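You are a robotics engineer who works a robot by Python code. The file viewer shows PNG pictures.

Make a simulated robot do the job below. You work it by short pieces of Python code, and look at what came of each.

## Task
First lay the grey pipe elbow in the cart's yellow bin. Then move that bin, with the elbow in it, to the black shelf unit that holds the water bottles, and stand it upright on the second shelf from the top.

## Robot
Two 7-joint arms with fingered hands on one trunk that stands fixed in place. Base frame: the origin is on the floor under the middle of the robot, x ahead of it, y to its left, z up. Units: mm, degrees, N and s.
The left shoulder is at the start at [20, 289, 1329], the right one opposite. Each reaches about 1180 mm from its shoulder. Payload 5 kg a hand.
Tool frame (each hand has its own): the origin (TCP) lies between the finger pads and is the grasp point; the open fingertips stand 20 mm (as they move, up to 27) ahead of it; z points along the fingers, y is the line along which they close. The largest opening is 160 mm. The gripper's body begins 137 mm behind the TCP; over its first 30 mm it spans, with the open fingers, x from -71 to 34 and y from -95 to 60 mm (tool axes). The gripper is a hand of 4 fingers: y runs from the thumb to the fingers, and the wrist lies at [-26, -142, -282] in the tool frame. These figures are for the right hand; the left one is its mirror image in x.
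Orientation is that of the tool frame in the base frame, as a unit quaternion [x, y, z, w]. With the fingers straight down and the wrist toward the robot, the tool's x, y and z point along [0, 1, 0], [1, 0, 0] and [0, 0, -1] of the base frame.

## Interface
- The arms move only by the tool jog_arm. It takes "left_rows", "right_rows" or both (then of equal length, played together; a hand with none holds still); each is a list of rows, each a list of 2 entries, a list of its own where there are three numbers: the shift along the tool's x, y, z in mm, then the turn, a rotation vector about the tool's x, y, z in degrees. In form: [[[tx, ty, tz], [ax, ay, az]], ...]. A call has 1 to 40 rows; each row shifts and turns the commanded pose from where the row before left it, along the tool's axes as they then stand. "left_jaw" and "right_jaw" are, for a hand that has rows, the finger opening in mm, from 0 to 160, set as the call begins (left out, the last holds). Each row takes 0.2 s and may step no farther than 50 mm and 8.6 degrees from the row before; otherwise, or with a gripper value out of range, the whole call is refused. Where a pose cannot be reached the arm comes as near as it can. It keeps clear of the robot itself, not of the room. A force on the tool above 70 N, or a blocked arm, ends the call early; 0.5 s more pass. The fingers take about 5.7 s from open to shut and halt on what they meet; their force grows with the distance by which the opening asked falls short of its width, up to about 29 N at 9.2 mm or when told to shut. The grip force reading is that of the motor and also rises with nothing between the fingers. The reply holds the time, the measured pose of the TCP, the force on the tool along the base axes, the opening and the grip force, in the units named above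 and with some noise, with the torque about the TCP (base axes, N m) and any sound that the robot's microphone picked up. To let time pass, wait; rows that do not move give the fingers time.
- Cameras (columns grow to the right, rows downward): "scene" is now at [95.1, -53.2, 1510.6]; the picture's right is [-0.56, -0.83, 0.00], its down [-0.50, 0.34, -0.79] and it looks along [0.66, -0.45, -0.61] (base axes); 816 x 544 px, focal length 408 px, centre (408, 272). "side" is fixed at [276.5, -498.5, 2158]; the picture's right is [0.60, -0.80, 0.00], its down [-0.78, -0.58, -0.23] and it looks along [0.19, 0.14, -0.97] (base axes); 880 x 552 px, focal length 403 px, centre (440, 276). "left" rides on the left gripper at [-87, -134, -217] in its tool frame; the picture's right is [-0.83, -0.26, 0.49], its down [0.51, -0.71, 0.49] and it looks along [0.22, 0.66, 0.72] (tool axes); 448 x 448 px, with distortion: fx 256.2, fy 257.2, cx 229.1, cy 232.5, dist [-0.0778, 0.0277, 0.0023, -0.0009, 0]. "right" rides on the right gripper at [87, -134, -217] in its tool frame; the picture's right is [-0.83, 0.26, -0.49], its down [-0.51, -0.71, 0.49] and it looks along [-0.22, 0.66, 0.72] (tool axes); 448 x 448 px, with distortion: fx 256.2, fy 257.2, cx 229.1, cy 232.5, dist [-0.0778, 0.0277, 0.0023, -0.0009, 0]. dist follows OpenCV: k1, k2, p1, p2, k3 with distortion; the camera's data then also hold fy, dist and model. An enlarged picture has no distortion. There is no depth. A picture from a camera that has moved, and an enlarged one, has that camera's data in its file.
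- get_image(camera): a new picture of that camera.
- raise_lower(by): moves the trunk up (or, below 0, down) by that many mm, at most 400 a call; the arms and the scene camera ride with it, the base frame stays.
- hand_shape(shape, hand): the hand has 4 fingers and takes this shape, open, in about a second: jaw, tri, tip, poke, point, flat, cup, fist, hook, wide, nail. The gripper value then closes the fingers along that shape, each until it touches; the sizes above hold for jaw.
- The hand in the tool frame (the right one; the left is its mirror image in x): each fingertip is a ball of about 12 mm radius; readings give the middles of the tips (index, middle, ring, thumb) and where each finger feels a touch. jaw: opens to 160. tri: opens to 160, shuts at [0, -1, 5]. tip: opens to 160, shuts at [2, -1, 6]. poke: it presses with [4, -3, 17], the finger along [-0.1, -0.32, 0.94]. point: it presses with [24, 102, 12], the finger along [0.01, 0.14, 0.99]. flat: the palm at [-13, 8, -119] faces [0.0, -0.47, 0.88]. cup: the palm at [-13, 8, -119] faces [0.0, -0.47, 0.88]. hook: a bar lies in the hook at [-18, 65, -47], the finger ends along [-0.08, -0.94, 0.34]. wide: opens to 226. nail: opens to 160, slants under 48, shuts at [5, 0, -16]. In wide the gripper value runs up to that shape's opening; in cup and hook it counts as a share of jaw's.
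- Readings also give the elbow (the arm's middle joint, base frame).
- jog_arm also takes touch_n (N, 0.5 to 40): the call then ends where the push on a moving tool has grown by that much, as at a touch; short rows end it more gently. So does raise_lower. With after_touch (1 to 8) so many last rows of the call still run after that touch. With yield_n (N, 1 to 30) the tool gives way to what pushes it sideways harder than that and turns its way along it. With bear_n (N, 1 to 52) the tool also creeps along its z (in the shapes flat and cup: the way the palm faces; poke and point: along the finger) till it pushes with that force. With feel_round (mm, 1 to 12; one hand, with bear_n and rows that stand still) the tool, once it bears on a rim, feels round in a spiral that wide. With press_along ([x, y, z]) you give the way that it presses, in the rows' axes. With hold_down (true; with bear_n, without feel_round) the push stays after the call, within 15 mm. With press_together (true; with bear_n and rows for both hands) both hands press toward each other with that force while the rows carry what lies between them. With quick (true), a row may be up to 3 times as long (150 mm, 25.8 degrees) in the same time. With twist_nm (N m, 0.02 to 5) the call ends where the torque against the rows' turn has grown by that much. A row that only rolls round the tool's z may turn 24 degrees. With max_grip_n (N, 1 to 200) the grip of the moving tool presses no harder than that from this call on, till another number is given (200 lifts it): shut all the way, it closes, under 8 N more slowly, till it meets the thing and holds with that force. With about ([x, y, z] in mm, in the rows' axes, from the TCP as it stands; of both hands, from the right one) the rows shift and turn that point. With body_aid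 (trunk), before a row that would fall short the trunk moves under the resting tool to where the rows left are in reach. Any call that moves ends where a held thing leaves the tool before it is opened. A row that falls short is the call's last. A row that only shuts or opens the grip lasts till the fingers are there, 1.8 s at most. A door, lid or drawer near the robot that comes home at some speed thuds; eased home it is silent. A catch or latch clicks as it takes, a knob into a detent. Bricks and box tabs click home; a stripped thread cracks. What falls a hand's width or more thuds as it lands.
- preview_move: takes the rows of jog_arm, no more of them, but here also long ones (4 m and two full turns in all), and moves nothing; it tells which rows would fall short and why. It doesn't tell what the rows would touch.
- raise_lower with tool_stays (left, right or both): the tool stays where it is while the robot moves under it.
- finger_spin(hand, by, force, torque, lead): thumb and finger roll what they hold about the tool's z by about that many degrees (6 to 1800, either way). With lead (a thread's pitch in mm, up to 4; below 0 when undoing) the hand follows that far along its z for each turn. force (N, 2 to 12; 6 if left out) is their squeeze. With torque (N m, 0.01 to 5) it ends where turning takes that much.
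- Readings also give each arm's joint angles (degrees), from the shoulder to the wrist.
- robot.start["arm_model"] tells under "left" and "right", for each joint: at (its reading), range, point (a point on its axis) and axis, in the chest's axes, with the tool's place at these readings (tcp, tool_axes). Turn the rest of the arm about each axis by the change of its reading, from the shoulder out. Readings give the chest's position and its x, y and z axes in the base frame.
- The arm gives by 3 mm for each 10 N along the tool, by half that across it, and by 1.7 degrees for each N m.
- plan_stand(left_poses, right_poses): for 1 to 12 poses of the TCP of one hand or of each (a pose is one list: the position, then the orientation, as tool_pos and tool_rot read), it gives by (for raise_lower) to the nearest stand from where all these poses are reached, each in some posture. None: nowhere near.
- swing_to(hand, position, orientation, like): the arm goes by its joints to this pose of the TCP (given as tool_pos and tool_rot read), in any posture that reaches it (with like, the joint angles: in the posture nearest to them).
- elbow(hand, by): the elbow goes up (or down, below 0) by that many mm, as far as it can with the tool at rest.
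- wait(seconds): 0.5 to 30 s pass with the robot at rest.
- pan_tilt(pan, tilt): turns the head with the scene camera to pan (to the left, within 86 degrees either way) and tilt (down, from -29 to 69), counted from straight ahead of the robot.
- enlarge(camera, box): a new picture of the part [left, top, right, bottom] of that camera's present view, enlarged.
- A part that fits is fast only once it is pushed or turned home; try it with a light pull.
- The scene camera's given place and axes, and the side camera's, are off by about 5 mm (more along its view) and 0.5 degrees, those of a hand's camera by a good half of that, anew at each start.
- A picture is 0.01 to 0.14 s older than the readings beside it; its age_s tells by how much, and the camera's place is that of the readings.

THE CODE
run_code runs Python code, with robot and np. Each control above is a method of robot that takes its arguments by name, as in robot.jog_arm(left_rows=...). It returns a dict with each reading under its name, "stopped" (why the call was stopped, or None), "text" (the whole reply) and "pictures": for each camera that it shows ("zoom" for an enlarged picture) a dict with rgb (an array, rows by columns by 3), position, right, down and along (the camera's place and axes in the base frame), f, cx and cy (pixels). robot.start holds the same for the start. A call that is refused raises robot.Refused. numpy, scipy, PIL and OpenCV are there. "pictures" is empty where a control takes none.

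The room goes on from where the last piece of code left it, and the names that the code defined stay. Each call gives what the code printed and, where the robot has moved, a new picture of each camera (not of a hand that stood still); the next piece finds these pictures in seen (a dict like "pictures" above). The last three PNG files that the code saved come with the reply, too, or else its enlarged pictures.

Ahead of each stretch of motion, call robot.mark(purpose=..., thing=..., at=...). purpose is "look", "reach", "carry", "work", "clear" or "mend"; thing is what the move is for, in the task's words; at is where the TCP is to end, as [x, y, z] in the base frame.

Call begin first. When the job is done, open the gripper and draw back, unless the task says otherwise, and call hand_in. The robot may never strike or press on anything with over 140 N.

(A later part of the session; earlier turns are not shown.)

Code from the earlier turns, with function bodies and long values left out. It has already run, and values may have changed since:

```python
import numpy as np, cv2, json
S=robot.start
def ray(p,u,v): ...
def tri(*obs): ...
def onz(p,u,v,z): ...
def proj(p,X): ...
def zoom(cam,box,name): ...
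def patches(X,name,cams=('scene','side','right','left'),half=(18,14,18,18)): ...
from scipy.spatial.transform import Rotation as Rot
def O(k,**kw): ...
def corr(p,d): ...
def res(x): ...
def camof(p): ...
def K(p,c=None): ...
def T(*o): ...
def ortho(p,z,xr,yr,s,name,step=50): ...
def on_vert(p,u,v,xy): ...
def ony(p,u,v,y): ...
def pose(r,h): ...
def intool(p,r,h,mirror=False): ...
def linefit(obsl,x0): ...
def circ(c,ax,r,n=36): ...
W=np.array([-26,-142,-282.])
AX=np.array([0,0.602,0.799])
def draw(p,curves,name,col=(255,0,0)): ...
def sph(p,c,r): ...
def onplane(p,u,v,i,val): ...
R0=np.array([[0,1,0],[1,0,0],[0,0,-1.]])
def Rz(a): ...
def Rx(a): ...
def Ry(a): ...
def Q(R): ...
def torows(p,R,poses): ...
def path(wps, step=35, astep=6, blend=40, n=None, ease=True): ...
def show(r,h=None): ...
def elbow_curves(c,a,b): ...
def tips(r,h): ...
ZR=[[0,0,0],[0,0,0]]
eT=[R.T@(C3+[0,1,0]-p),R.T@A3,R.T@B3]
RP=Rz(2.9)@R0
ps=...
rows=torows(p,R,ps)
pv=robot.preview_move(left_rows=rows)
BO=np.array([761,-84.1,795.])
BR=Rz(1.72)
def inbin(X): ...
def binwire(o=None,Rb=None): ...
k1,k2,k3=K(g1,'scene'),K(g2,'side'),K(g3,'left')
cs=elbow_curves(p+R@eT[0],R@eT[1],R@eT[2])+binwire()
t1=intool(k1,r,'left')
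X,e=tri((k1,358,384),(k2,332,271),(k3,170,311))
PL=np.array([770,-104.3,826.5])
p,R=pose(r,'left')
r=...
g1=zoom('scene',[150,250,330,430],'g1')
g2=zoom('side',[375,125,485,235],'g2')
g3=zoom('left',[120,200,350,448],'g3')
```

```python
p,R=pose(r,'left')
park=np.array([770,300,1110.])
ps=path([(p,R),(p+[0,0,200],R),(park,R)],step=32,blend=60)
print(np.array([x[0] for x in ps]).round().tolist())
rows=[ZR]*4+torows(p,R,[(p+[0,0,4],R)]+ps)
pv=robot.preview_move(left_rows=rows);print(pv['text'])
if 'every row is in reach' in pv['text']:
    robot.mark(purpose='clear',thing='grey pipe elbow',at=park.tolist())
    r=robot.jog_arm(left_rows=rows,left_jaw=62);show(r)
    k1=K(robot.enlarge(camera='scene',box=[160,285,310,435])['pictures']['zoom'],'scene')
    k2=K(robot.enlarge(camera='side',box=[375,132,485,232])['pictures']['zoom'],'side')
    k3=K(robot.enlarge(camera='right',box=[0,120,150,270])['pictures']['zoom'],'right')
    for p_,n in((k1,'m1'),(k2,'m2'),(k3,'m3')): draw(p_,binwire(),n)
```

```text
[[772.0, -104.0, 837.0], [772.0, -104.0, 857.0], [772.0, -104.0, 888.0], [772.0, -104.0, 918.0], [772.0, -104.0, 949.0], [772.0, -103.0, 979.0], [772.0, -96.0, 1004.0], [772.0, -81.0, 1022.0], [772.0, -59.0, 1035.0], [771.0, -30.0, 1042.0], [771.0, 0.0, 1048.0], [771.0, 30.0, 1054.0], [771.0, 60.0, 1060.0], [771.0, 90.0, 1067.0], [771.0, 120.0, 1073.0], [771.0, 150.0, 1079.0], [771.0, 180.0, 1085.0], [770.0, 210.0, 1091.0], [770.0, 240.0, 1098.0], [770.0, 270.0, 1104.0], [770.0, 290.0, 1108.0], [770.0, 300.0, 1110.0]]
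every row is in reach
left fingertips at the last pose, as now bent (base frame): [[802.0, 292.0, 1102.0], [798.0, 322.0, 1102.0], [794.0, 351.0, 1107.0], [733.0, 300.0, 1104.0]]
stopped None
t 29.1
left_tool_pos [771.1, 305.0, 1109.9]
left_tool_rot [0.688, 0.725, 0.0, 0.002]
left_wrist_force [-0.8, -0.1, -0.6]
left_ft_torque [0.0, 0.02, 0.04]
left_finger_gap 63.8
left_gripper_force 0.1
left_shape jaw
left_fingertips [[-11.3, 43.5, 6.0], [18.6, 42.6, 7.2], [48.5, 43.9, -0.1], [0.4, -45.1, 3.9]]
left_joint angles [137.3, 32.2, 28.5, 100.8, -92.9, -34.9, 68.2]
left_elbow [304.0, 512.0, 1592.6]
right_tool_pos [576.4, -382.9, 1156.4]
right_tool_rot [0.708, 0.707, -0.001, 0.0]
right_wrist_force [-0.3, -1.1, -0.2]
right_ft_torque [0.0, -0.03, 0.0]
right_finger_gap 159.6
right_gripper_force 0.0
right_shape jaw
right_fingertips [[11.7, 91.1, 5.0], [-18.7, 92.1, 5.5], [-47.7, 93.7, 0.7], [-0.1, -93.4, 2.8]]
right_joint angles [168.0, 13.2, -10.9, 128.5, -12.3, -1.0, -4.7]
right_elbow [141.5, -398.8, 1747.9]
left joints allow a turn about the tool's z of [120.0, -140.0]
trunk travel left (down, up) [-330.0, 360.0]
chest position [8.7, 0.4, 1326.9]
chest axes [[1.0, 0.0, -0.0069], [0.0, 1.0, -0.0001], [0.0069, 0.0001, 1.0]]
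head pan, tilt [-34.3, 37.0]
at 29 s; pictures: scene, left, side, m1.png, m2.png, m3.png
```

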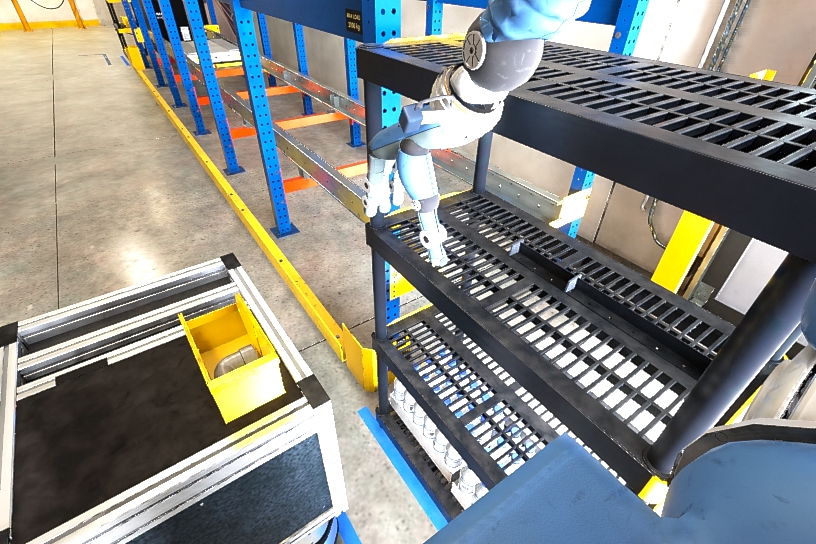

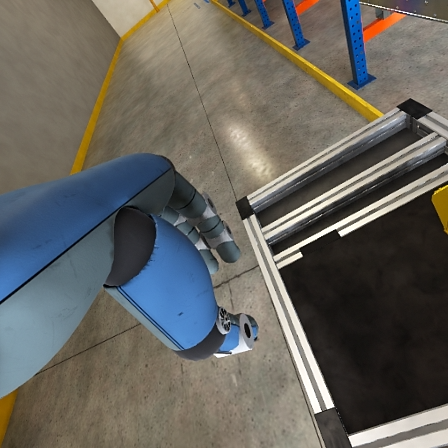

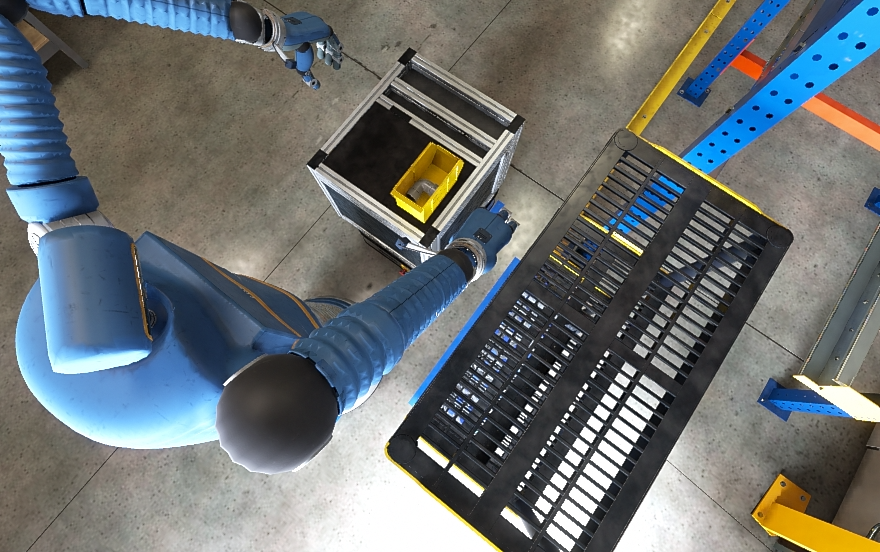

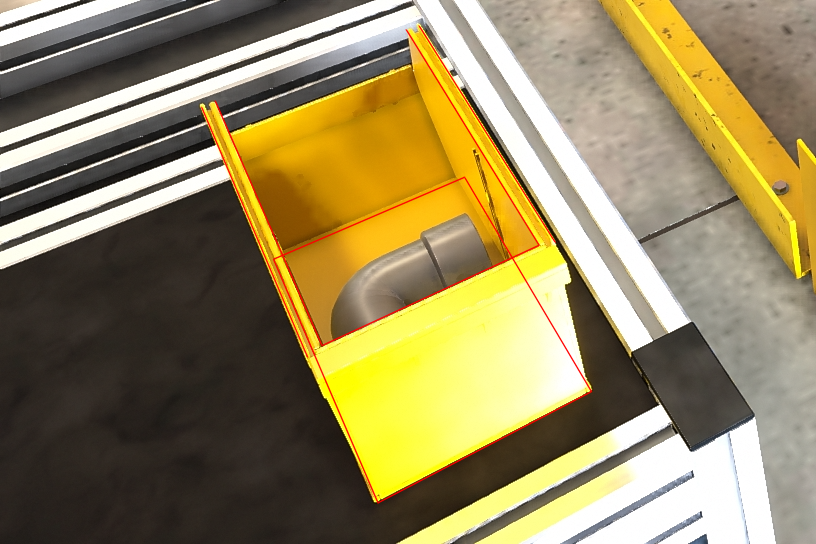

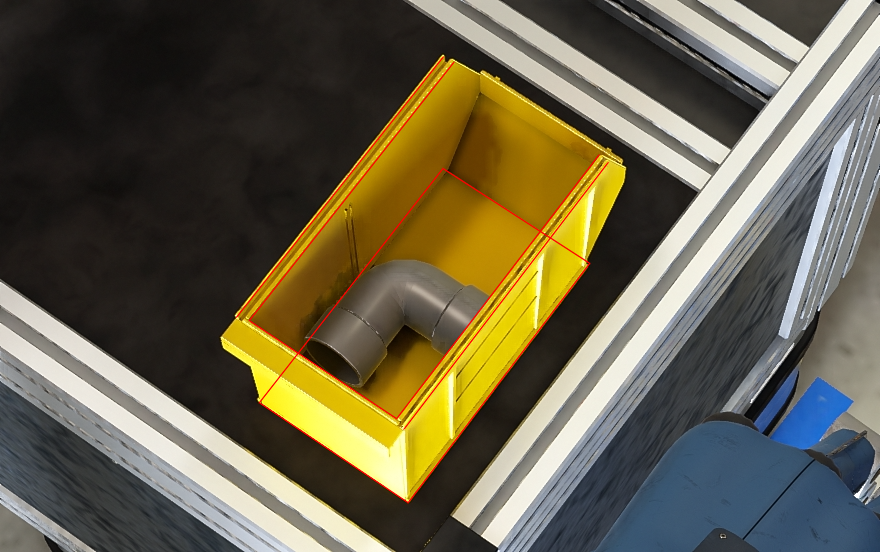

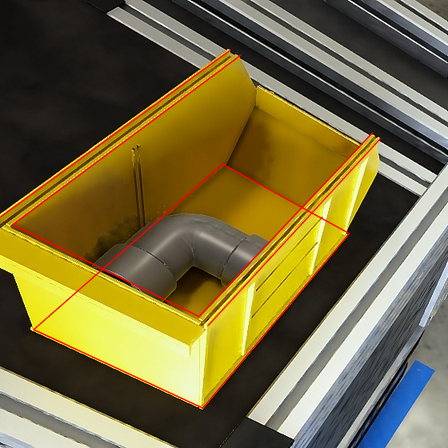

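```python
AM=S['arm_model'];CP=np.array(S['chest position']);CA=np.array(S['chest axes']).T
def fk(h,q,cp=None):
    m=AM[h];Rm=CA.copy();t=(CP if cp is None else np.array(cp)).copy();pts_=[];axs=[]
    for i in range(7):
        pt=np.array(m['point'][i]);ax=np.array(m['axis'][i]);pts_.append(Rm@pt+t);axs.append(Rm@ax)
        Ri=Rot.from_rotvec(ax/np.linalg.norm(ax)*np.radians(q[i]-m['at'][i])).as_matrix()
        t=t+Rm@(pt-Ri@pt);Rm=Rm@Ri
    return Rm@np.array(m['tcp'])+t,Rm@np.array(m['tool_axes']).T,np.array(pts_),np.array(axs)
def ik(h,q,p,R,cp=None):
    q=np.array(q,float);lim=np.array(AM[h]['range'])
    for it in range(30):
        pp,RR,P_,A_=fk(h,q,cp);e=np.r_[(p-pp)/1000,Rot.from_matrix(R@RR.T).as_rotvec()]
        if np.linalg.norm(e)<1e-4:break
        J=np.r_[np.cross(A_,(pp-P_)/1000).T,A_.T]
        q=np.clip(q+np.degrees(J.T@np.linalg.solve(J@J.T+1e-5*np.eye(6),e)),lim[:,0]+7,lim[:,1]-7)
    return q
x=fk('left',r['left_joint angles']);print(x[0],x[2][3],r['left_tool_pos'],r['left_elbow'])
q=np.array([103.2,-13.9,33.9,72.0,-104.9,-39.5,107.9])
for p_,R_ in ps:q=ik('left',q,p_,R_)
print(q.round(1),r['left_joint angles'])
HS=[(W,46),((90.7,-142.4,-229.8),20),((-20,52,-122),22),((-55,50,-122),20),((12,52,-122),20),((-45,-55,-185),36),((-20,-10,-165),30),((10,-10,-165),25),((-45,-10,-160),25)]+[(x,1) for s in(55,80) for x in circ(W+AX*s,AX,50,24)]
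HP=np.array([h[0] for h in HS],float);HR=np.array([h[1] for h in HS],float)
def dbox(P_,lo,hi): return np.linalg.norm(np.maximum(np.maximum(np.array(lo)-P_,P_-np.array(hi)),0),axis=1)
def dshelf(P_):
    d=dbox(P_,(100,-920,1308),(945,-498,1374))
    for c_ in((915,-528),(129,-528)): d=np.minimum(d,dbox(P_,(*c_,0),(*c_,1370))-21)
    return d
def clear(p,R,q=None,cp=None):
    dh=(dshelf(p+HP@R.T)-HR).min()
    if q is None:return round(dh)
    P_=fk('right',q,cp)[2];u=np.linspace(0,1,30)[:,None]
    df=(dshelf(P_[5]+(P_[3]-P_[5])*u)-(44+18*u[:,0])).min();du=(dshelf(P_[1]+(P_[3]-P_[1])*u)-68).min()
    return round(dh),round(df),round(du)
for yb in(-585,-600):
  for t in(15,20,25,30,35,40):
    print(yb,t,[clear(np.array([700,yb,1071-14+15]),Rx(-ph)@Ry(-t)@Rz(-90)@R0) for ph in(0,4,8,12,16)])
def sim(ps,q,cp=None,every=3):
    out=[]
    for i,(p_,R_) in enumerate(ps):
        q=ik('right',q,p_,R_,cp);c_=clear(p_,R_,q,cp);out.append(c_)
        if i%every==0 or i==len(ps)-1: print(np.round(p_),q.round(),fk('right',q,cp)[2][3].round(),c_)
    print('min',np.min(out,0));return q
p,R=pose(r,'right');Rb=Rx(-6)@Ry(-28)@Rz(-90)@R0
q=sim(path([(p,R),((750,-85,1010),Rb),((765,-85,905),Rb)]),r['right_joint angles'])
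q=sim(path([((765,-85,905),Rb),((765,-85,1075),Rb),((700,-590,1072),Rb)]),q)
```

```text
[ 764.5731548   304.63646686 1116.32504097] [ 305.24665342  513.36111745 1592.00199672] [771.1, 305.0, 1109.9] [304.0, 512.0, 1592.6]
[135.8  31.5  29.4  99.4 -92.  -35.4  67.5] [137.3, 32.2, 28.5, 100.8, -92.9, -34.9, 68.2]
-585 15 [-1, -1, 10, 22, 38]
-585 20 [-1, -1, 15, 28, 42]
-585 25 [-1, 3, 19, 35, 48]
-585 30 [6, 13, 26, 41, 55]
-585 35 [12, 24, 36, 49, 64]
-585 40 [20, 37, 48, 60, 73]
-600 15 [-6, -1, 1, 16, 29]
-600 20 [-6, -1, 2, 19, 34]
-600 25 [-6, 2, 10, 24, 41]
-600 30 [-6, 12, 20, 32, 47]
-600 35 [-1, 17, 31, 43, 56]
-600 40 [8, 25, 42, 54, 67]
[ 580. -377. 1153.] [163.  11. -10. 128. -11.   1.  -3.] [ 180. -384. 1736.] (41, 62, 130)
[ 609. -327. 1129.] [160.  -3.  -7. 130.   4.  11.  10.] [ 207. -273. 1736.] (95, 132, 150)
[ 642. -270. 1101.] [154. -16.  -1. 128.  34.  15.  13.] [ 238. -166. 1701.] (152, 218, 156)
[ 675. -214. 1073.] [148. -16.  12. 120.  79.  32. -11.] [ 277. -159. 1672.] (220, 310, 156)
[ 708. -158. 1046.] [138. -16.  21. 107.  96.  50. -10.] [ 331. -154. 1622.] (297, 349, 156)
[ 740. -102. 1017.] [125. -16.  29.  89. 103.  69.  -4.] [ 387. -150. 1545.] (374, 326, 156)
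[760. -85. 939.] [111. -16.  31.  78.  98.  75.   1.] [ 427. -149. 1454.] (410, 296, 156)
[765. -85. 905.] [107. -16.  31.  75.  95.  76.   1.] [ 435. -149. 1423.] (408, 290, 156)
min [ 41  62 130]
[765. -85. 916.] [108. -16.  31.  76.  95.  76.   1.] [ 434. -151. 1432.] (408, 290, 156)
[ 765.  -85. 1007.] [117. -13.  35.  80.  99.  78.  -3.] [ 417. -167. 1497.] (396, 291, 155)
[ 761. -119. 1075.] [124.  -8.  37.  86.  99.  79.  -6.] [ 399. -203. 1553.] (338, 283, 154)
[ 748. -220. 1074.] [128.  -0.  32.  98.  94.  74.  -3.] [ 389. -271. 1583.] (245, 246, 145)
[ 735. -321. 1074.] [132.   8.  25. 106.  87.  69.  -2.] [ 372. -338. 1602.] (160, 198, 130)
[ 722. -422. 1073.] [135.  16.  18. 110.  79.  64.  -3.] [ 347. -404. 1612.] (102, 133, 108)
[ 709. -523. 1072.] [139.  24.  10. 112.  71.  60.  -5.] [ 316. -468. 1614.] (60, 56, 85)
[ 700. -590. 1072.] [141.  30.   4. 111.  67.  56.  -8.] [ 292. -508. 1610.] (13, 2, 69)
min [13  2 69]
at 29 s; pictures: none, as the robot has not moved
```

```python
ta=intool(K(robot.enlarge(camera='left',box=[150,200,320,400])['pictures']['zoom'],'left'),r,'left')
print('77: DIP',onplane(ta,190,60,0,-26),'thumb MCP',onplane(ta,202,270,0,-27.9),'IP',onplane(ta,255,305,0,-19.5))
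tb=intool(K(robot.enlarge(camera='left',box=[120,200,350,448])['pictures']['zoom'],'left'),r,'left')
print('42: PIP',onplane(tb,184,15,0,-30),'DIP',onplane(tb,215,64,0,-26),'thumb MCP',onplane(tb,204,200,0,-27.9),'IP',onplane(tb,239,211,0,-19.5))
def quiet(ps,q,cp=None):
    out=[]
    for p_,R_ in ps: q=ik('right',q,p_,R_,cp);out.append(clear(p_,R_,q,cp))
    return q,np.min(out,0),round(np.linalg.norm(fk('right',q,cp)[0]-ps[-1][0]))
p,R=pose(r,'right');q0=r['right_joint angles']
for dz in(0,-150,-300):
  cp=CP+[0,0,dz]
  for t,ph,yaw1,yaw2,xs,ys in[(30,8,-90,0,720,-590),(30,8,-90,-15,720,-605),(45,0,90,-90,760,-625),(55,0,90,-90,760,-625)]:
    Rb=Rx(-ph)@Ry(-t)@Rz(yaw1)@R0
    q=np.array(q0,float)
    for z_ in np.linspace(0,dz,8): q=ik('right',q,p,R,CP+[0,0,z_])
    q1,c1_,e1=quiet(path([(p,R),((750,-85,1010),Rb),((765,-85,905),Rb)]),q,cp)
    q2,c2_,e2=quiet(path([((765,-85,905),Rb),((765,-85,1075),Rb),((xs,-330,1075),Rz(yaw2)@Rb),((xs,ys,1072),Rz(yaw2)@Rb)]),q1,cp)
    print(dz,t,ph,yaw1,yaw2,q1.round(),c1_,e1,q2.round(),c2_,e2,fk('right',q2,cp)[2][3].round())
```

```text
77: DIP [-26.   43.2 -38.2] thumb MCP [-27.9 -74.5 -88.4] IP [-19.5 -70.5 -36.8]
42: PIP [-30.   58.6 -51.7] DIP [-26.   46.4 -14.1] thumb MCP [-27.9 -68.5 -86.8] IP [-19.5 -55.5 -35.6]
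0 30 8 -90 0 [105. -16.  32.  75.  92.  79.   3.] [ 41  61 130] 0 [138.  30.   6. 110.  64.  59.  -6.] [23  2 65] 0 [ 304. -508. 1597.]
0 30 8 -90 -15 [105. -16.  32.  75.  92.  79.   3.] [ 41  61 130] 0 [134.  27.  11. 102.  78.  67.  -6.] [35 20 68] 0 [ 335. -486. 1580.]
0 45 0 90 -90 [118.  -2.   6. 101. -52.  40. -46.] [ 41  57 126] 0 [133.   7. -13.  98.  55.  25. -90.] [  8  13 125] 0 [ 366. -353. 1606.]
0 55 0 90 -90 [115. -13.  -3. 104. -39.  58. -53.] [ 41  58 127] 0 [130.   5. -10.  99.  55.  37. -92.] [ 43  52 129] 0 [ 382. -338. 1589.]
-150 30 8 -90 0 [125. -16.  28.  82. -72. -72. 165.] [ 41  36 172] 29 [154.  19.  -2. 108. -97. -49. 158.] [23 24 53] 0 [ 236. -435. 1543.]
-150 30 8 -90 -15 [125. -16.  28.  82. -72. -72. 165.] [ 41  36 172] 29 [148.  12.  -3. 100. -80. -55. 158.] [35 58 86] 0 [ 278. -380. 1533.]
-150 45 0 90 -90 [ 129.  -16.  -23.  108.  127.  -69. -165.] [ 41  33 172] 112 [ 145.    1.  -19.   96.   90.   16. -126.] [  8  13 128] 0 [ 303. -312. 1525.]
-150 55 0 90 -90 [ 112.  -16.  -40.  124.  157.  -97. -165.] [ 41  33 169] 314 [ 144.    3.  -13.   99.   73.   29. -114.] [ 43  56 124] 0 [ 311. -317. 1518.]
-300 30 8 -90 0 [137. -16.  33.  81. -67. -79. 163.] [ 41  -1 133] 0 [163.  29.  10. 100. -90. -66. 136.] [ 23 -47 -56] 3 [ 168. -498. 1397.]
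-300 30 8 -90 -15 [137. -16.  33.  81. -67. -79. 163.] [ 41  -1 133] 0 [157.  22.  10.  92. -82. -74. 143.] [ 35 -10 -16] 0 [ 213. -452. 1398.]
-300 45 0 90 -90 [ 149.  -16.   -9.  105.  105.  -51. -165.] [ 41  -4 174] 17 [155.   5. -15.  87. -55. -26.  11.] [  8  13 100] 0 [ 239. -334. 1417.]
-300 55 0 90 -90 [ 145.  -16.  -20.  113.  125.  -68. -165.] [ 41  -4 173] 89 [ 154.    3.  -13.   91.  101.   29. -149.] [ 43  59 115] 0 [ 246. -318. 1414.]
at 29 s; pictures: 091_zoom.png, 092_zoom.png
```

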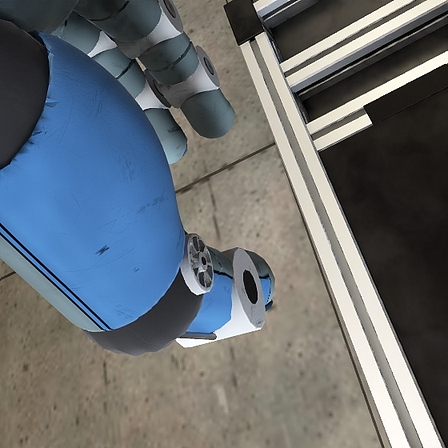

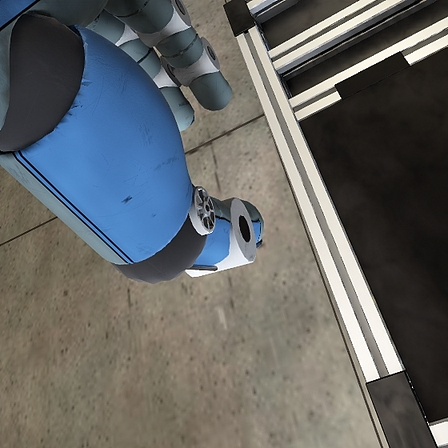

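```python
def iknear(h,like,p,R,cp=None):
    q=np.array(like,float)
    for i in range(15): q=ik(h,q+0.5*(np.array(like)-q),p,R,cp)
    return q
tt,ph=35,7
RB0=Rx(-ph)@Ry(-tt)@Rz(-90)@R0;RB=BR@RB0
gb=np.array([3,0,101.])   # TCP in bin frame
GB=BO+BR@gb;print(GB)
tp=np.array([[11,74,6],[-19,74,6],[-48,75,0],[0,-75,4]]);print('tips in bin',inbin(GB+tp@RB.T))
p,R=pose(r,'right')
psR=path([(p,R),((640,-250,1130),Rz(-25)@R0),(GB+[-10,0,130],RB),(GB+[0,0,75],RB)],step=35,astep=6.5,blend=50)
q=sim(psR,r['right_joint angles'],every=2)
q=sim(path([psR[-1],(GB,RB)]),q)
LIFT=GB+[0,-10,180];q1=sim(path([(GB,RB),(LIFT,RB)]),q)
FIN=np.array([705,-595,946+101.])
for yp,j2 in((-420,-10),(-420,0),(-420,6)):
    PI=np.array([710,yp,1075.])
    q2=q1.copy()
    for p_,R_ in path([(LIFT,RB),(PI,RB0)]): q2=ik('right',q2,p_,R_)
    for i in range(60):
        q2[1]+=np.clip(j2-q2[1],-4,4);q2=ik('right',q2,PI,RB0)
    dev=[]
    for u in np.linspace(0,1,7):
        pp,RR,_,_=fk('right',q1+u*(q2-q1));dev.append((*pp.round(),round(np.degrees(np.arccos(min(1,(RR@RB0.T)[2,2]))),1)))
    print(yp,j2,q2.round(),np.array(dev).tolist())
    q3=sim(path([(PI,RB0),(FIN+[0,0,18],RB0),(FIN,RB0)],blend=5),q2,every=10)
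```

```text
[763.99864833 -84.00995454 896.        ]
tips in bin [[ 15.5 -73.3 111.4]
 [ -9.1 -75.4  94.3]
 [-36.3 -77.8  82.8]
 [  5.3  74.   88.6]]
[ 581. -373. 1154.] [163.  10. -10. 127. -10.  -0.  -3.] [ 181. -376. 1738.] (46, 69, 132)
[ 605. -322. 1144.] [161.  -3.  -6. 126.   0.   1.   8.] [ 195. -269. 1741.] (100, 142, 151)
[ 634. -264. 1132.] [158. -16.  -4. 122.  10.  -3.  21.] [ 215. -168. 1714.] (152, 211, 156)
[ 657. -225. 1115.] [155. -16.  -4. 120.   2.  -3.  50.] [ 233. -168. 1704.] (189, 216, 156)
[ 678. -195. 1096.] [152. -16.  -4. 118. -15.  -3.  89.] [ 254. -168. 1691.] (223, 214, 156)
[ 698. -165. 1077.] [145. -16.  18. 113. -87. -40. 162.] [ 293. -156. 1658.] (264, 347, 156)
[ 719. -135. 1058.] [138. -16.  23. 106. -84. -51. 165.] [ 329. -153. 1623.] (312, 354, 156)
[ 740. -105. 1039.] [131. -16.  25.  97. -80. -61. 165.] [ 362. -152. 1584.] (360, 343, 156)
[ 757.  -86. 1002.] [123. -16.  26.  89. -80. -67. 165.] [ 394. -151. 1534.] (399, 320, 156)
[764. -84. 971.] [117. -16.  28.  86. -85. -71. 165.] [ 412. -150. 1496.] (414, 306, 156)
min [ 46  69 132]
[764. -84. 963.] [116. -16.  29.  85. -86. -72. 165.] [ 416. -150. 1485.] (414, 303, 156)
[764. -84. 904.] [  72.    6.   84.   80. -150. -108.  165.] [ 446. -306. 1187.] (414, 165, 137)
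[764. -84. 896.] [  71.    6.   85.   80. -151. -108.  165.] [ 443. -305. 1179.] (414, 171, 138)
min [414 165 137]
[764. -85. 906.] [  72.    7.   84.   81. -150. -108.  165.] [ 446. -306. 1188.] (413, 164, 137)
[764. -89. 986.] [  83.    8.   80.   86. -138. -108.  165.] [ 464. -316. 1269.] (404, 124, 118)
[ 764.  -93. 1066.] [  95.    8.   76.   89. -126. -108.  165.] [ 467. -320. 1357.] (367, 116, 110)
[ 764.  -94. 1076.] [  96.    8.   75.   89. -124. -108.  165.] [ 466. -320. 1368.] (363, 116, 110)
min [363 116 110]
-420 -10 [  99.   49.   71.  117. -136. -107.  165.] [[766.0, -61.0, 1058.0, 5.1], [774.0, -127.0, 1063.0, 4.1], [774.0, -192.0, 1067.0, 3.2], [767.0, -255.0, 1070.0, 2.4], [754.0, -314.0, 1072.0, 1.6], [735.0, -369.0, 1074.0, 0.8], [710.0, -420.0, 1075.0, 0.0]]
[ 710. -431. 1074.] [ 100.   50.   70.  117. -137. -106.  164.] [ 327. -613. 1368.] (105, -62, -68)
[ 705. -595. 1047.] [ 100.   67.   66.  114. -145.  -91.  153.] [ 220. -690. 1351.] (49, -62, -80)
min [ 40 -62 -81]
-420 0 [  99.   49.   71.  117. -136. -107.  165.] [[766.0, -61.0, 1058.0, 5.1], [774.0, -127.0, 1063.0, 4.1], [774.0, -192.0, 1067.0, 3.2], [767.0, -255.0, 1070.0, 2.4], [754.0, -314.0, 1072.0, 1.6], [735.0, -369.0, 1074.0, 0.8], [710.0, -420.0, 1075.0, 0.0]]
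[ 710. -431. 1074.] [ 100.   50.   70.  117. -137. -106.  164.] [ 327. -613. 1368.] (105, -62, -68)
[ 705. -595. 1047.] [ 100.   67.   66.  114. -145.  -91.  153.] [ 220. -690. 1351.] (49, -62, -80)
min [ 40 -62 -81]
-420 6 [  99.   49.   71.  117. -136. -107.  165.] [[766.0, -61.0, 1058.0, 5.1], [774.0, -127.0, 1063.0, 4.1], [774.0, -192.0, 1067.0, 3.2], [767.0, -255.0, 1070.0, 2.4], [754.0, -314.0, 1072.0, 1.6], [735.0, -369.0, 1074.0, 0.8], [710.0, -420.0, 1075.0, 0.0]]
[ 710. -431. 1074.] [ 100.   50.   70.  117. -137. -106.  164.] [ 327. -613. 1368.] (105, -62, -68)
[ 705. -595. 1047.] [ 100.   67.   66.  114. -145.  -91.  153.] [ 220. -690. 1351.] (49, -62, -80)
min [ 40 -62 -81]
at 29 s; pictures: none, as the robot has not moved
```

```python
PG=GB+[0,0,75]
qg=ik('right',[113,-14,32,78,95,78,0],PG,RB);print(qg.round(),fk('right',qg)[0])
def jsim(qa,qb,Rref=None,n=11):
    for u in np.linspace(0,1,n):
        qq=np.array(qa)+u*(np.array(qb)-qa);pp,RR,P_,_=fk('right',qq)
        print(pp.round(),'low tip',round((pp+np.array(r['right_fingertips'])@RR.T)[:,2].min()-12),clear(pp,RR,qq),None if Rref is None else round(np.degrees(np.arccos(min(1,(RR@Rref.T)[2,2]))),1))
jsim(r['right_joint angles'],qg)
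q=sim(path([(PG,RB),(GB,RB)]),qg,every=10)
q1=sim(path([(GB,RB),(LIFT,RB)]),q,every=10)
for yp,j2 in((-420,-10),(-420,0)):
    PI=np.array([710,yp,1075.])
    q2=q1.copy()
    for p_,R_ in path([(LIFT,RB),(PI,RB0)]): q2=ik('right',q2,p_,R_)
    for i in range(150):
        q2[1]+=np.clip(j2-q2[1],-4,4);q2=ik('right',q2,PI,RB0)
    print(yp,j2,q2.round());jsim(q1,q2,RB0,7)
    q3=sim(path([(PI,RB0),(FIN+[0,0,18],RB0),(FIN,RB0)],blend=5),q2,every=10)
```

```text
[114. -16.  32.  84.  91.  75.   9.] [764.01446933 -84.05482925 971.00721284]
[ 568. -382. 1160.] low tip 1143 (35, 68, 129) None
[ 646. -350. 1174.] low tip 1147 (62, 90, 132) None
[ 716. -315. 1185.] low tip 1148 (85, 119, 135) None
[ 776. -280. 1191.] low tip 1147 (112, 156, 139) None
[ 824. -245. 1190.] low tip 1141 (141, 196, 142) None
[ 858. -213. 1179.] low tip 1129 (174, 232, 146) None
[ 876. -185. 1156.] low tip 1109 (212, 261, 149) None
[ 877. -159. 1122.] low tip 1080 (257, 280, 152) None
[ 860. -135. 1078.] low tip 1042 (309, 289, 154) None
[ 822. -111. 1026.] low tip 996 (360, 293, 155) None
[764. -84. 971.] low tip 943 (414, 303, 156) None
[764. -84. 963.] [113. -16.  32.  84.  91.  76.   9.] [ 422. -148. 1470.] (414, 301, 156)
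[764. -84. 896.] [105. -16.  31.  79.  86.  77.  12.] [ 438. -149. 1411.] (414, 289, 156)
min [414 289 156]
[764. -85. 906.] [106. -16.  31.  80.  86.  77.  11.] [ 437. -151. 1419.] (413, 288, 156)
[ 764.  -94. 1076.] [123. -10.  38.  89.  92.  80.   3.] [ 401. -191. 1544.] (363, 289, 154)
min [363 285 154]
-420 -10 [139. -10.  -2. 117.  80.  39.  20.]
[ 764.  -94. 1076.] low tip 1048 (363, 289, 154) 0.0
[ 775. -139. 1070.] low tip 1042 (323, 294, 154) 2.2
[ 779. -189. 1066.] low tip 1037 (279, 299, 154) 3.4
[ 775. -244. 1065.] low tip 1035 (232, 294, 154) 3.7
[ 763. -302. 1066.] low tip 1037 (184, 276, 154) 3.1
[ 741. -362. 1069.] low tip 1041 (140, 246, 154) 1.9
[ 710. -420. 1075.] low tip 1047 (107, 203, 154) 0.0
[ 710. -431. 1074.] [139.  -9.  -3. 117.  78.  39.  21.] [ 337. -219. 1637.] (105, 193, 153)
[ 705. -595. 1047.] [135.   6. -14. 114.  54.  37.  28.] [ 359. -346. 1616.] (49, 36, 128)
min [ 40  35 128]
-420 0 [139.   0.   5. 117.  76.  49.  17.]
[ 764.  -94. 1076.] low tip 1048 (363, 289, 154) 0.0
[ 776. -146. 1078.] low tip 1051 (314, 285, 153) 2.2
[ 780. -201. 1080.] low tip 1051 (264, 281, 152) 3.6
[ 776. -257. 1081.] low tip 1052 (215, 269, 150) 4.0
[ 763. -313. 1081.] low tip 1051 (168, 248, 148) 3.5
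[ 741. -368. 1079.] low tip 1051 (129, 219, 146) 2.1
[ 710. -420. 1075.] low tip 1047 (107, 185, 143) 0.0
[ 710. -431. 1074.] [139.   1.   4. 117.  75.  49.  17.] [ 342. -293. 1641.] (105, 176, 142)
[ 705. -595. 1047.] [136.  14.  -9. 114.  55.  44.  20.] [ 343. -404. 1617.] (49, 28, 109)
min [ 40  28 109]
at 29 s; pictures: none, as the robot has not moved
```

```python
p,R=pose(r,'right')
psR=path([(p,R),((665,-250,1100),Ry(-27)@Rz(-40)@R0),(GB+[-4,-6,125],RB),(PG,RB)],step=32,astep=6,blend=50)
q=sim(psR,r['right_joint angles'],every=1)
rowsR=torows(p,R,psR)
print(np.abs(np.linalg.norm(np.array(rowsR),axis=2)).max(0))
print(robot.preview_move(right_rows=rowsR+torows(PG,RB,[(GB,RB),(LIFT,RB)]))['text'])
```

```text
[ 580. -378. 1154.] [163.  12. -10. 128. -11.   1.  -3.] [ 180. -387. 1735.] (40, 59, 129)
[ 587. -367. 1150.] [163.   9. -10. 130.  -9.   6.   0.] [ 181. -366. 1740.] (52, 73, 134)
[ 598. -351. 1143.] [163.   5.  -9. 132.  -4.  12.   4.] [ 183. -332. 1744.] (70, 96, 141)
[ 608. -335. 1136.] [161.   0.  -7. 133.   1.  18.   8.] [ 199. -297. 1739.] (84, 119, 147)
[ 619. -319. 1129.] [159.  -4.  -5. 134.   7.  23.  12.] [ 214. -260. 1731.] (99, 145, 152)
[ 629. -303. 1123.] [157.  -9.  -3. 135.  14.  28.  16.] [ 228. -221. 1720.] (116, 173, 156)
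[ 640. -287. 1116.] [154. -14.  -1. 134.  21.  31.  20.] [ 238. -181. 1705.] (133, 203, 156)
[ 651. -272. 1109.] [152. -16.   3. 134.  33.  35.  18.] [ 249. -164. 1693.] (152, 233, 156)
[ 662. -255. 1102.] [150. -16.   7. 131.  44.  40.  14.] [ 263. -162. 1683.] (173, 265, 156)
[ 673. -236. 1093.] [148. -16.  11. 128.  55.  44.  11.] [ 279. -159. 1671.] (196, 292, 156)
[ 685. -217. 1084.] [145. -16.  15. 124.  64.  47.   9.] [ 294. -157. 1658.] (221, 313, 156)
[ 696. -197. 1074.] [142. -16.  18. 120.  72.  51.   7.] [ 310. -156. 1643.] (247, 330, 156)
[ 708. -177. 1064.] [139. -16.  21. 115.  79.  54.   6.] [ 327. -154. 1626.] (274, 341, 156)
[ 720. -157. 1054.] [135. -16.  23. 109.  84.  59.   5.] [ 344. -153. 1607.] (302, 345, 156)
[ 732. -137. 1044.] [131. -16.  26. 103.  89.  63.   5.] [ 361. -151. 1585.] (328, 343, 156)
[ 744. -117. 1034.] [127. -16.  28.  97.  92.  67.   6.] [ 377. -150. 1561.] (354, 333, 156)
[ 753. -101. 1019.] [123. -16.  30.  92.  94.  71.   7.] [ 393. -149. 1534.] (377, 322, 156)
[760. -90. 998.] [119. -16.  31.  87.  93.  74.   8.] [ 407. -149. 1506.] (397, 311, 156)
[763. -85. 981.] [116. -16.  32.  85.  92.  75.   8.] [ 415. -148. 1487.] (410, 305, 156)
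[764. -84. 971.] [114. -16.  32.  84.  91.  75.   9.] [ 419. -148. 1477.] (414, 303, 156)
min [ 40  59 129]
[25.28884301  5.73812487]
every row is in reach
right fingertips at the last pose, as now bent (base frame): [[777.0, -183.0, 1091.0], [753.0, -187.0, 1073.0], [726.0, -190.0, 1062.0], [762.0, -2.0, 1064.0]]
at 29 s; pictures: scene, side
```

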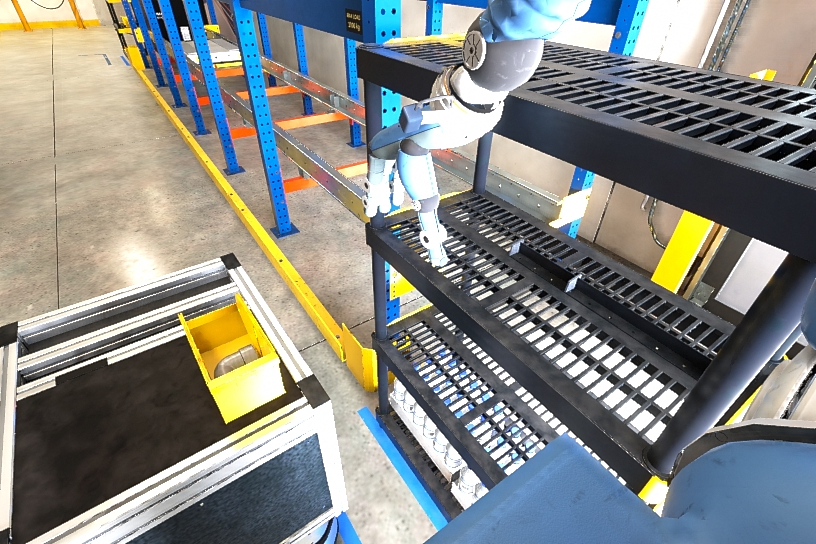

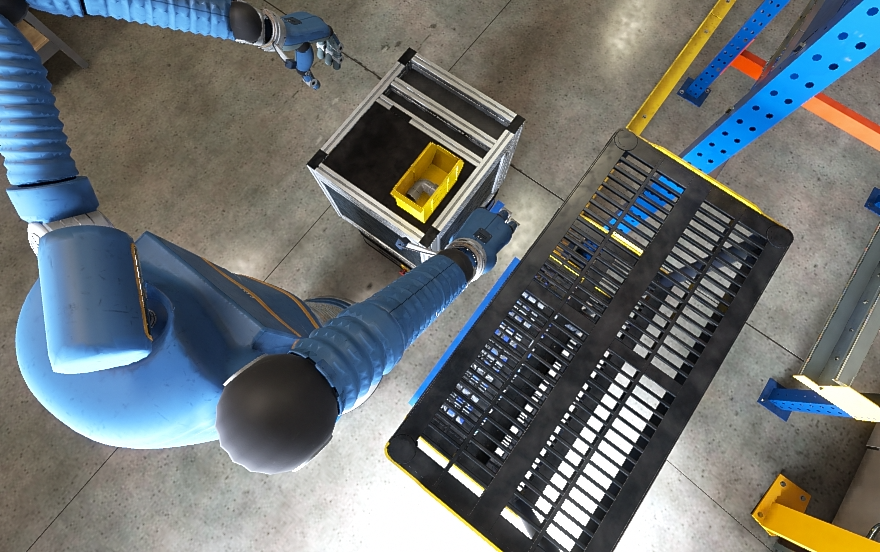

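```python
robot.mark(purpose='reach',thing='yellow bin',at=GB.tolist())
r=robot.jog_arm(right_rows=rowsR,right_jaw=160);show(r,'right')
def Zm(cam,box): return K(robot.enlarge(camera=cam,box=box)['pictures']['zoom'],cam)
k1=Zm('scene',[120,230,330,440]);k2=Zm('side',[350,110,500,250]);k3=Zm('right',[60,150,360,448])
for p_,n in((k1,'m1'),(k2,'m2'),(k3,'m3')): draw(p_,binwire()+[sph(p_,x,12) for x in tips(r,'right')],n)
print(inbin(tips(r,'right')))
```

```text
stopped None
t 34.5
right_tool_pos [761.0, -82.1, 973.0]
right_tool_rot [0.952, 0.032, 0.301, 0.053]
right_wrist_force [0.5, -0.4, 0.1]
right_ft_torque [0.03, -0.08, 0.02]
right_finger_gap 159.9
right_gripper_force 0.0
right_shape jaw
right_fingertips [[11.7, 91.1, 5.0], [-18.7, 92.1, 5.5], [-47.7, 93.7, 0.7], [-0.1, -93.4, 2.8]]
right_joint angles [113.7, -12.5, 36.2, 86.8, 86.9, 79.8, 10.5]
right_elbow [428.3, -170.0, 1476.8]
right joints allow a turn about the tool's z of [220.0, -260.0]
trunk travel left (down, up) [-330.0, 360.0]
chest position [10.8, 2.8, 1327.9]
chest axes [[1.0, 0.0, -0.0083], [0.0, 1.0, -0.0025], [0.0083, 0.0025, 1.0]]
head pan, tilt [-34.3, 37.0]
[[ 12.4 -88.1 191.5]
 [-12.2 -91.3 173.9]
 [-38.7 -94.3 161.5]
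 [  1.7  94.4 164.4]]
at 35 s; pictures: scene, right, side, m1.png, m2.png, m3.png
```

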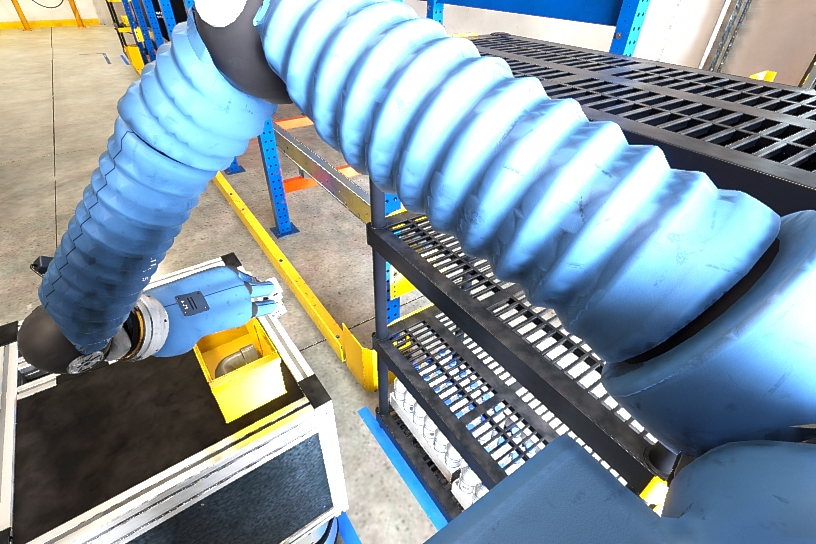

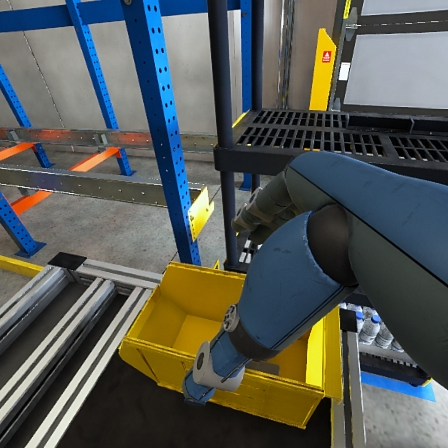

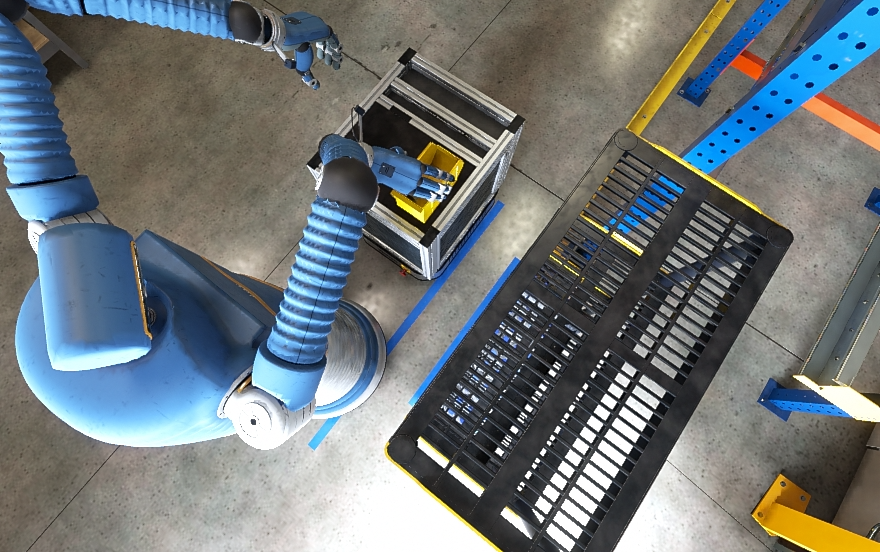

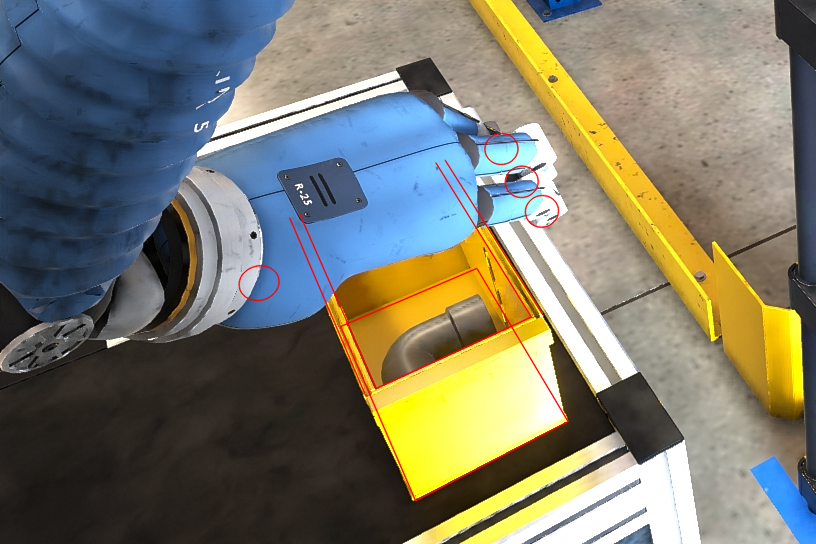

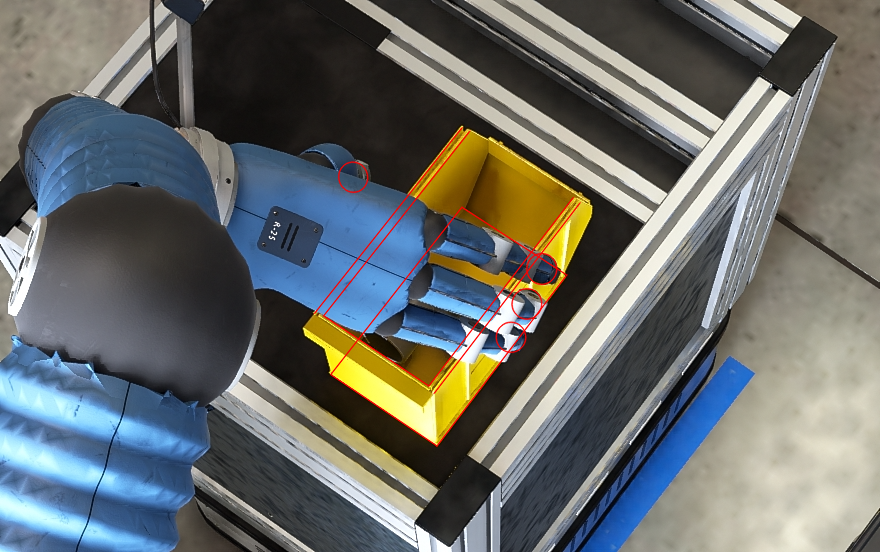

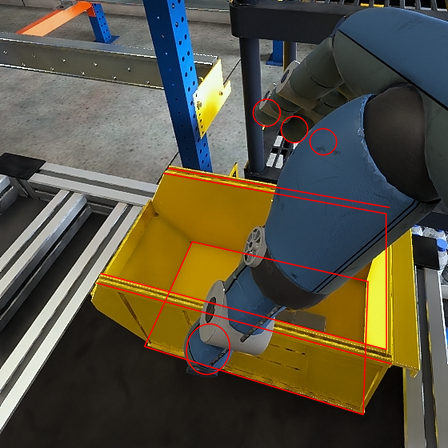

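```python
ks=Zm('right',[200,70,448,220])
def shelfwire(z=946):
    return [np.array(l,float) for l in ([(930,-500,z),(500,-500,z)],[(930,-500,z-60),(500,-500,z-60)],[(930,-918,z),(500,-918,z)],[(613,-718,z+2),(450,-718,z+2)])]
draw(ks,shelfwire(),'m1')
gb=np.array([3,0,99.]);GB=BO+BR@gb
p,R=pose(r,'right')
robot.mark(purpose='reach',thing='yellow bin',at=GB.tolist())
r=robot.jog_arm(right_rows=torows(p,R,path([(p,R),(GB,RB)],step=20)),right_jaw=148);show(r,'right')
k2=Zm('side',[350,110,500,250]);k3=Zm('right',[60,150,360,448])
for p_,n in((k2,'m2'),(k3,'m3')): draw(p_,binwire()+[sph(p_,x,12) for x in tips(r,'right')],n)
print(inbin(tips(r,'right')))
```

```text
stopped None
t 36.1
right_tool_pos [764.9, -84.8, 894.7]
right_tool_rot [0.951, 0.032, 0.301, 0.054]
right_wrist_force [0.0, -0.5, 0.0]
right_ft_torque [0.01, -0.05, 0.0]
right_finger_gap 147.1
right_gripper_force 0.0
right_shape jaw
right_fingertips [[10.9, 86.5, 7.6], [-19.4, 85.5, 5.7], [-49.0, 87.0, 0.1], [0.3, -87.9, 3.8]]
right_joint angles [104.1, -12.5, 35.1, 81.5, 81.0, 80.6, 12.9]
right_elbow [442.7, -170.9, 1407.5]
right joints allow a turn about the tool's z of [170.0, -260.0]
trunk travel left (down, up) [-330.0, 360.0]
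chest position [11.0, 2.8, 1328.1]
chest axes [[1.0, 0.0, -0.0085], [0.0, 1.0, -0.0025], [0.0085, 0.0025, 1.0]]
head pan, tilt [-34.3, 37.0]
[[ 17.  -86.7 110.3]
 [ -8.9 -87.6  94.5]
 [-36.3 -90.6  82.3]
 [  6.4  86.1  86. ]]
at 36 s; pictures: scene, right, side, m1.png, m2.png, m3.png
```

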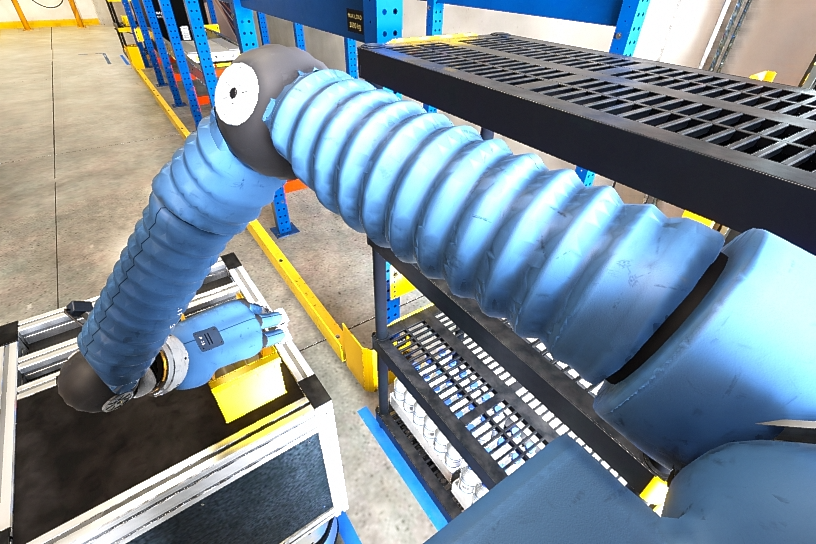

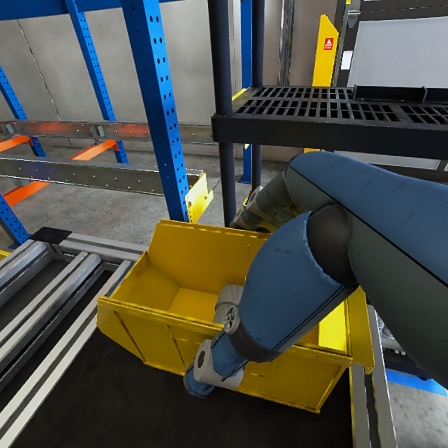

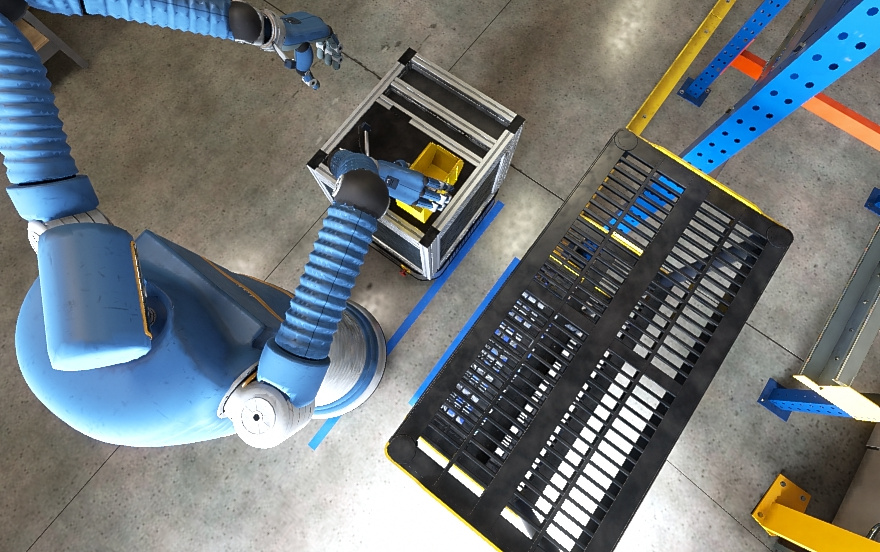

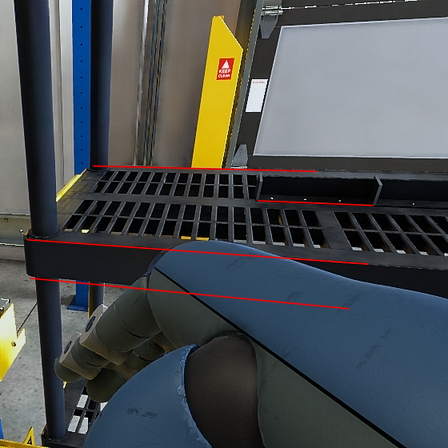

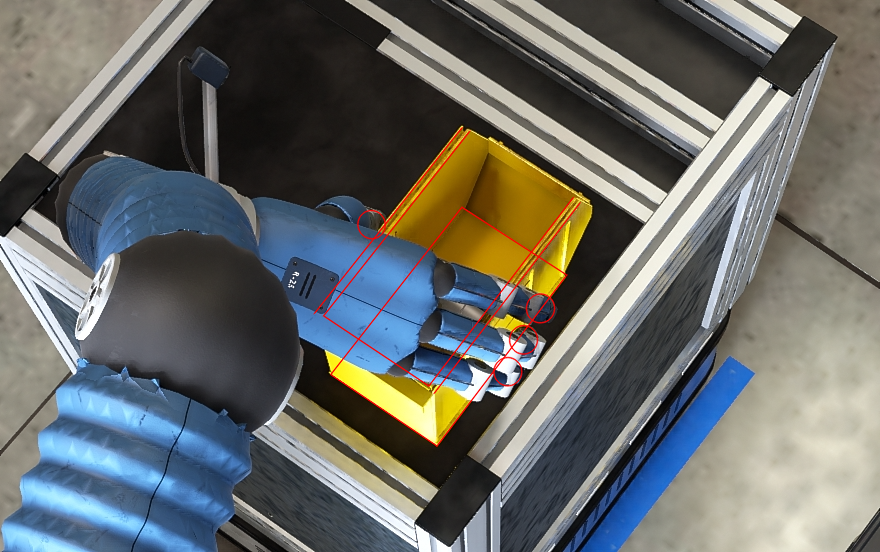

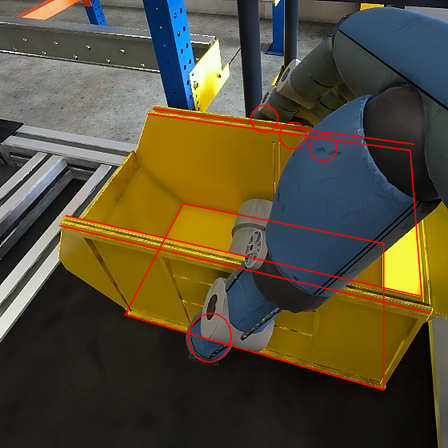

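```python
robot.mark(purpose='reach',thing='yellow bin',at=GB.tolist())
r=robot.jog_arm(right_rows=[ZR]*7,right_jaw=95,max_grip_n=22);show(r,'right')
k2=Zm('side',[350,110,500,250]);k3=Zm('right',[60,150,390,448])
for p_,n in((k2,'m2'),(k3,'m3')): draw(p_,binwire(),n)
p,R=pose(r,'right')
print(inbin(tips(r,'right')),[None if x is None else inbin(p+R@np.array(x)) for x in r.get('right_touch',[])])
```

```text
stopped None
t 38.5
right_tool_pos [764.7, -84.4, 894.7]
right_tool_rot [0.952, 0.032, 0.3, 0.052]
right_wrist_force [-1.5, 0.0, -0.4]
right_mean force [-0.08, 0.24, 0.02]
right_ft_torque [0.13, 0.01, 0.02]
right_finger_gap 114.8
right_gripper_force 22.5
right_shape jaw
right_fingertips [[10.4, 70.8, 7.2], [-19.7, 66.1, 5.5], [-48.3, 64.4, 0.0], [-0.1, -70.2, 3.9]]
right_touch [[11.4, 62.9, -2.2], [-19.1, 56.9, 4.3], [-48.2, 55.0, -0.9], [0.2, -58.6, 5.9]]
right_joint angles [104.2, -12.4, 35.2, 81.7, 80.9, 80.4, 12.9]
right_elbow [448.7, -173.4, 1409.2]
right joints allow a turn about the tool's z of [170.0, -260.0]
trunk travel left (down, up) [-330.0, 360.0]
chest position [11.0, 2.8, 1328.1]
chest axes [[1.0, 0.0, -0.0084], [0.0, 1.0, -0.0025], [0.0084, 0.0025, 1.0]]
head pan, tilt [-34.3, 37.0]
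[[ 16.3 -70.7 108.1]
 [ -9.3 -67.9  91.8]
 [-35.9 -67.6  79.9]
 [  5.8  68.9  88.2]] [array([ 11.8, -61.9, 115.4]), array([ -9.5, -58.6,  92.1]), array([-36.4, -58.2,  79.6]), array([ 7.2, 57.2, 88.1])]
at 39 s; pictures: scene, right, side, m2.png, m3.png
```

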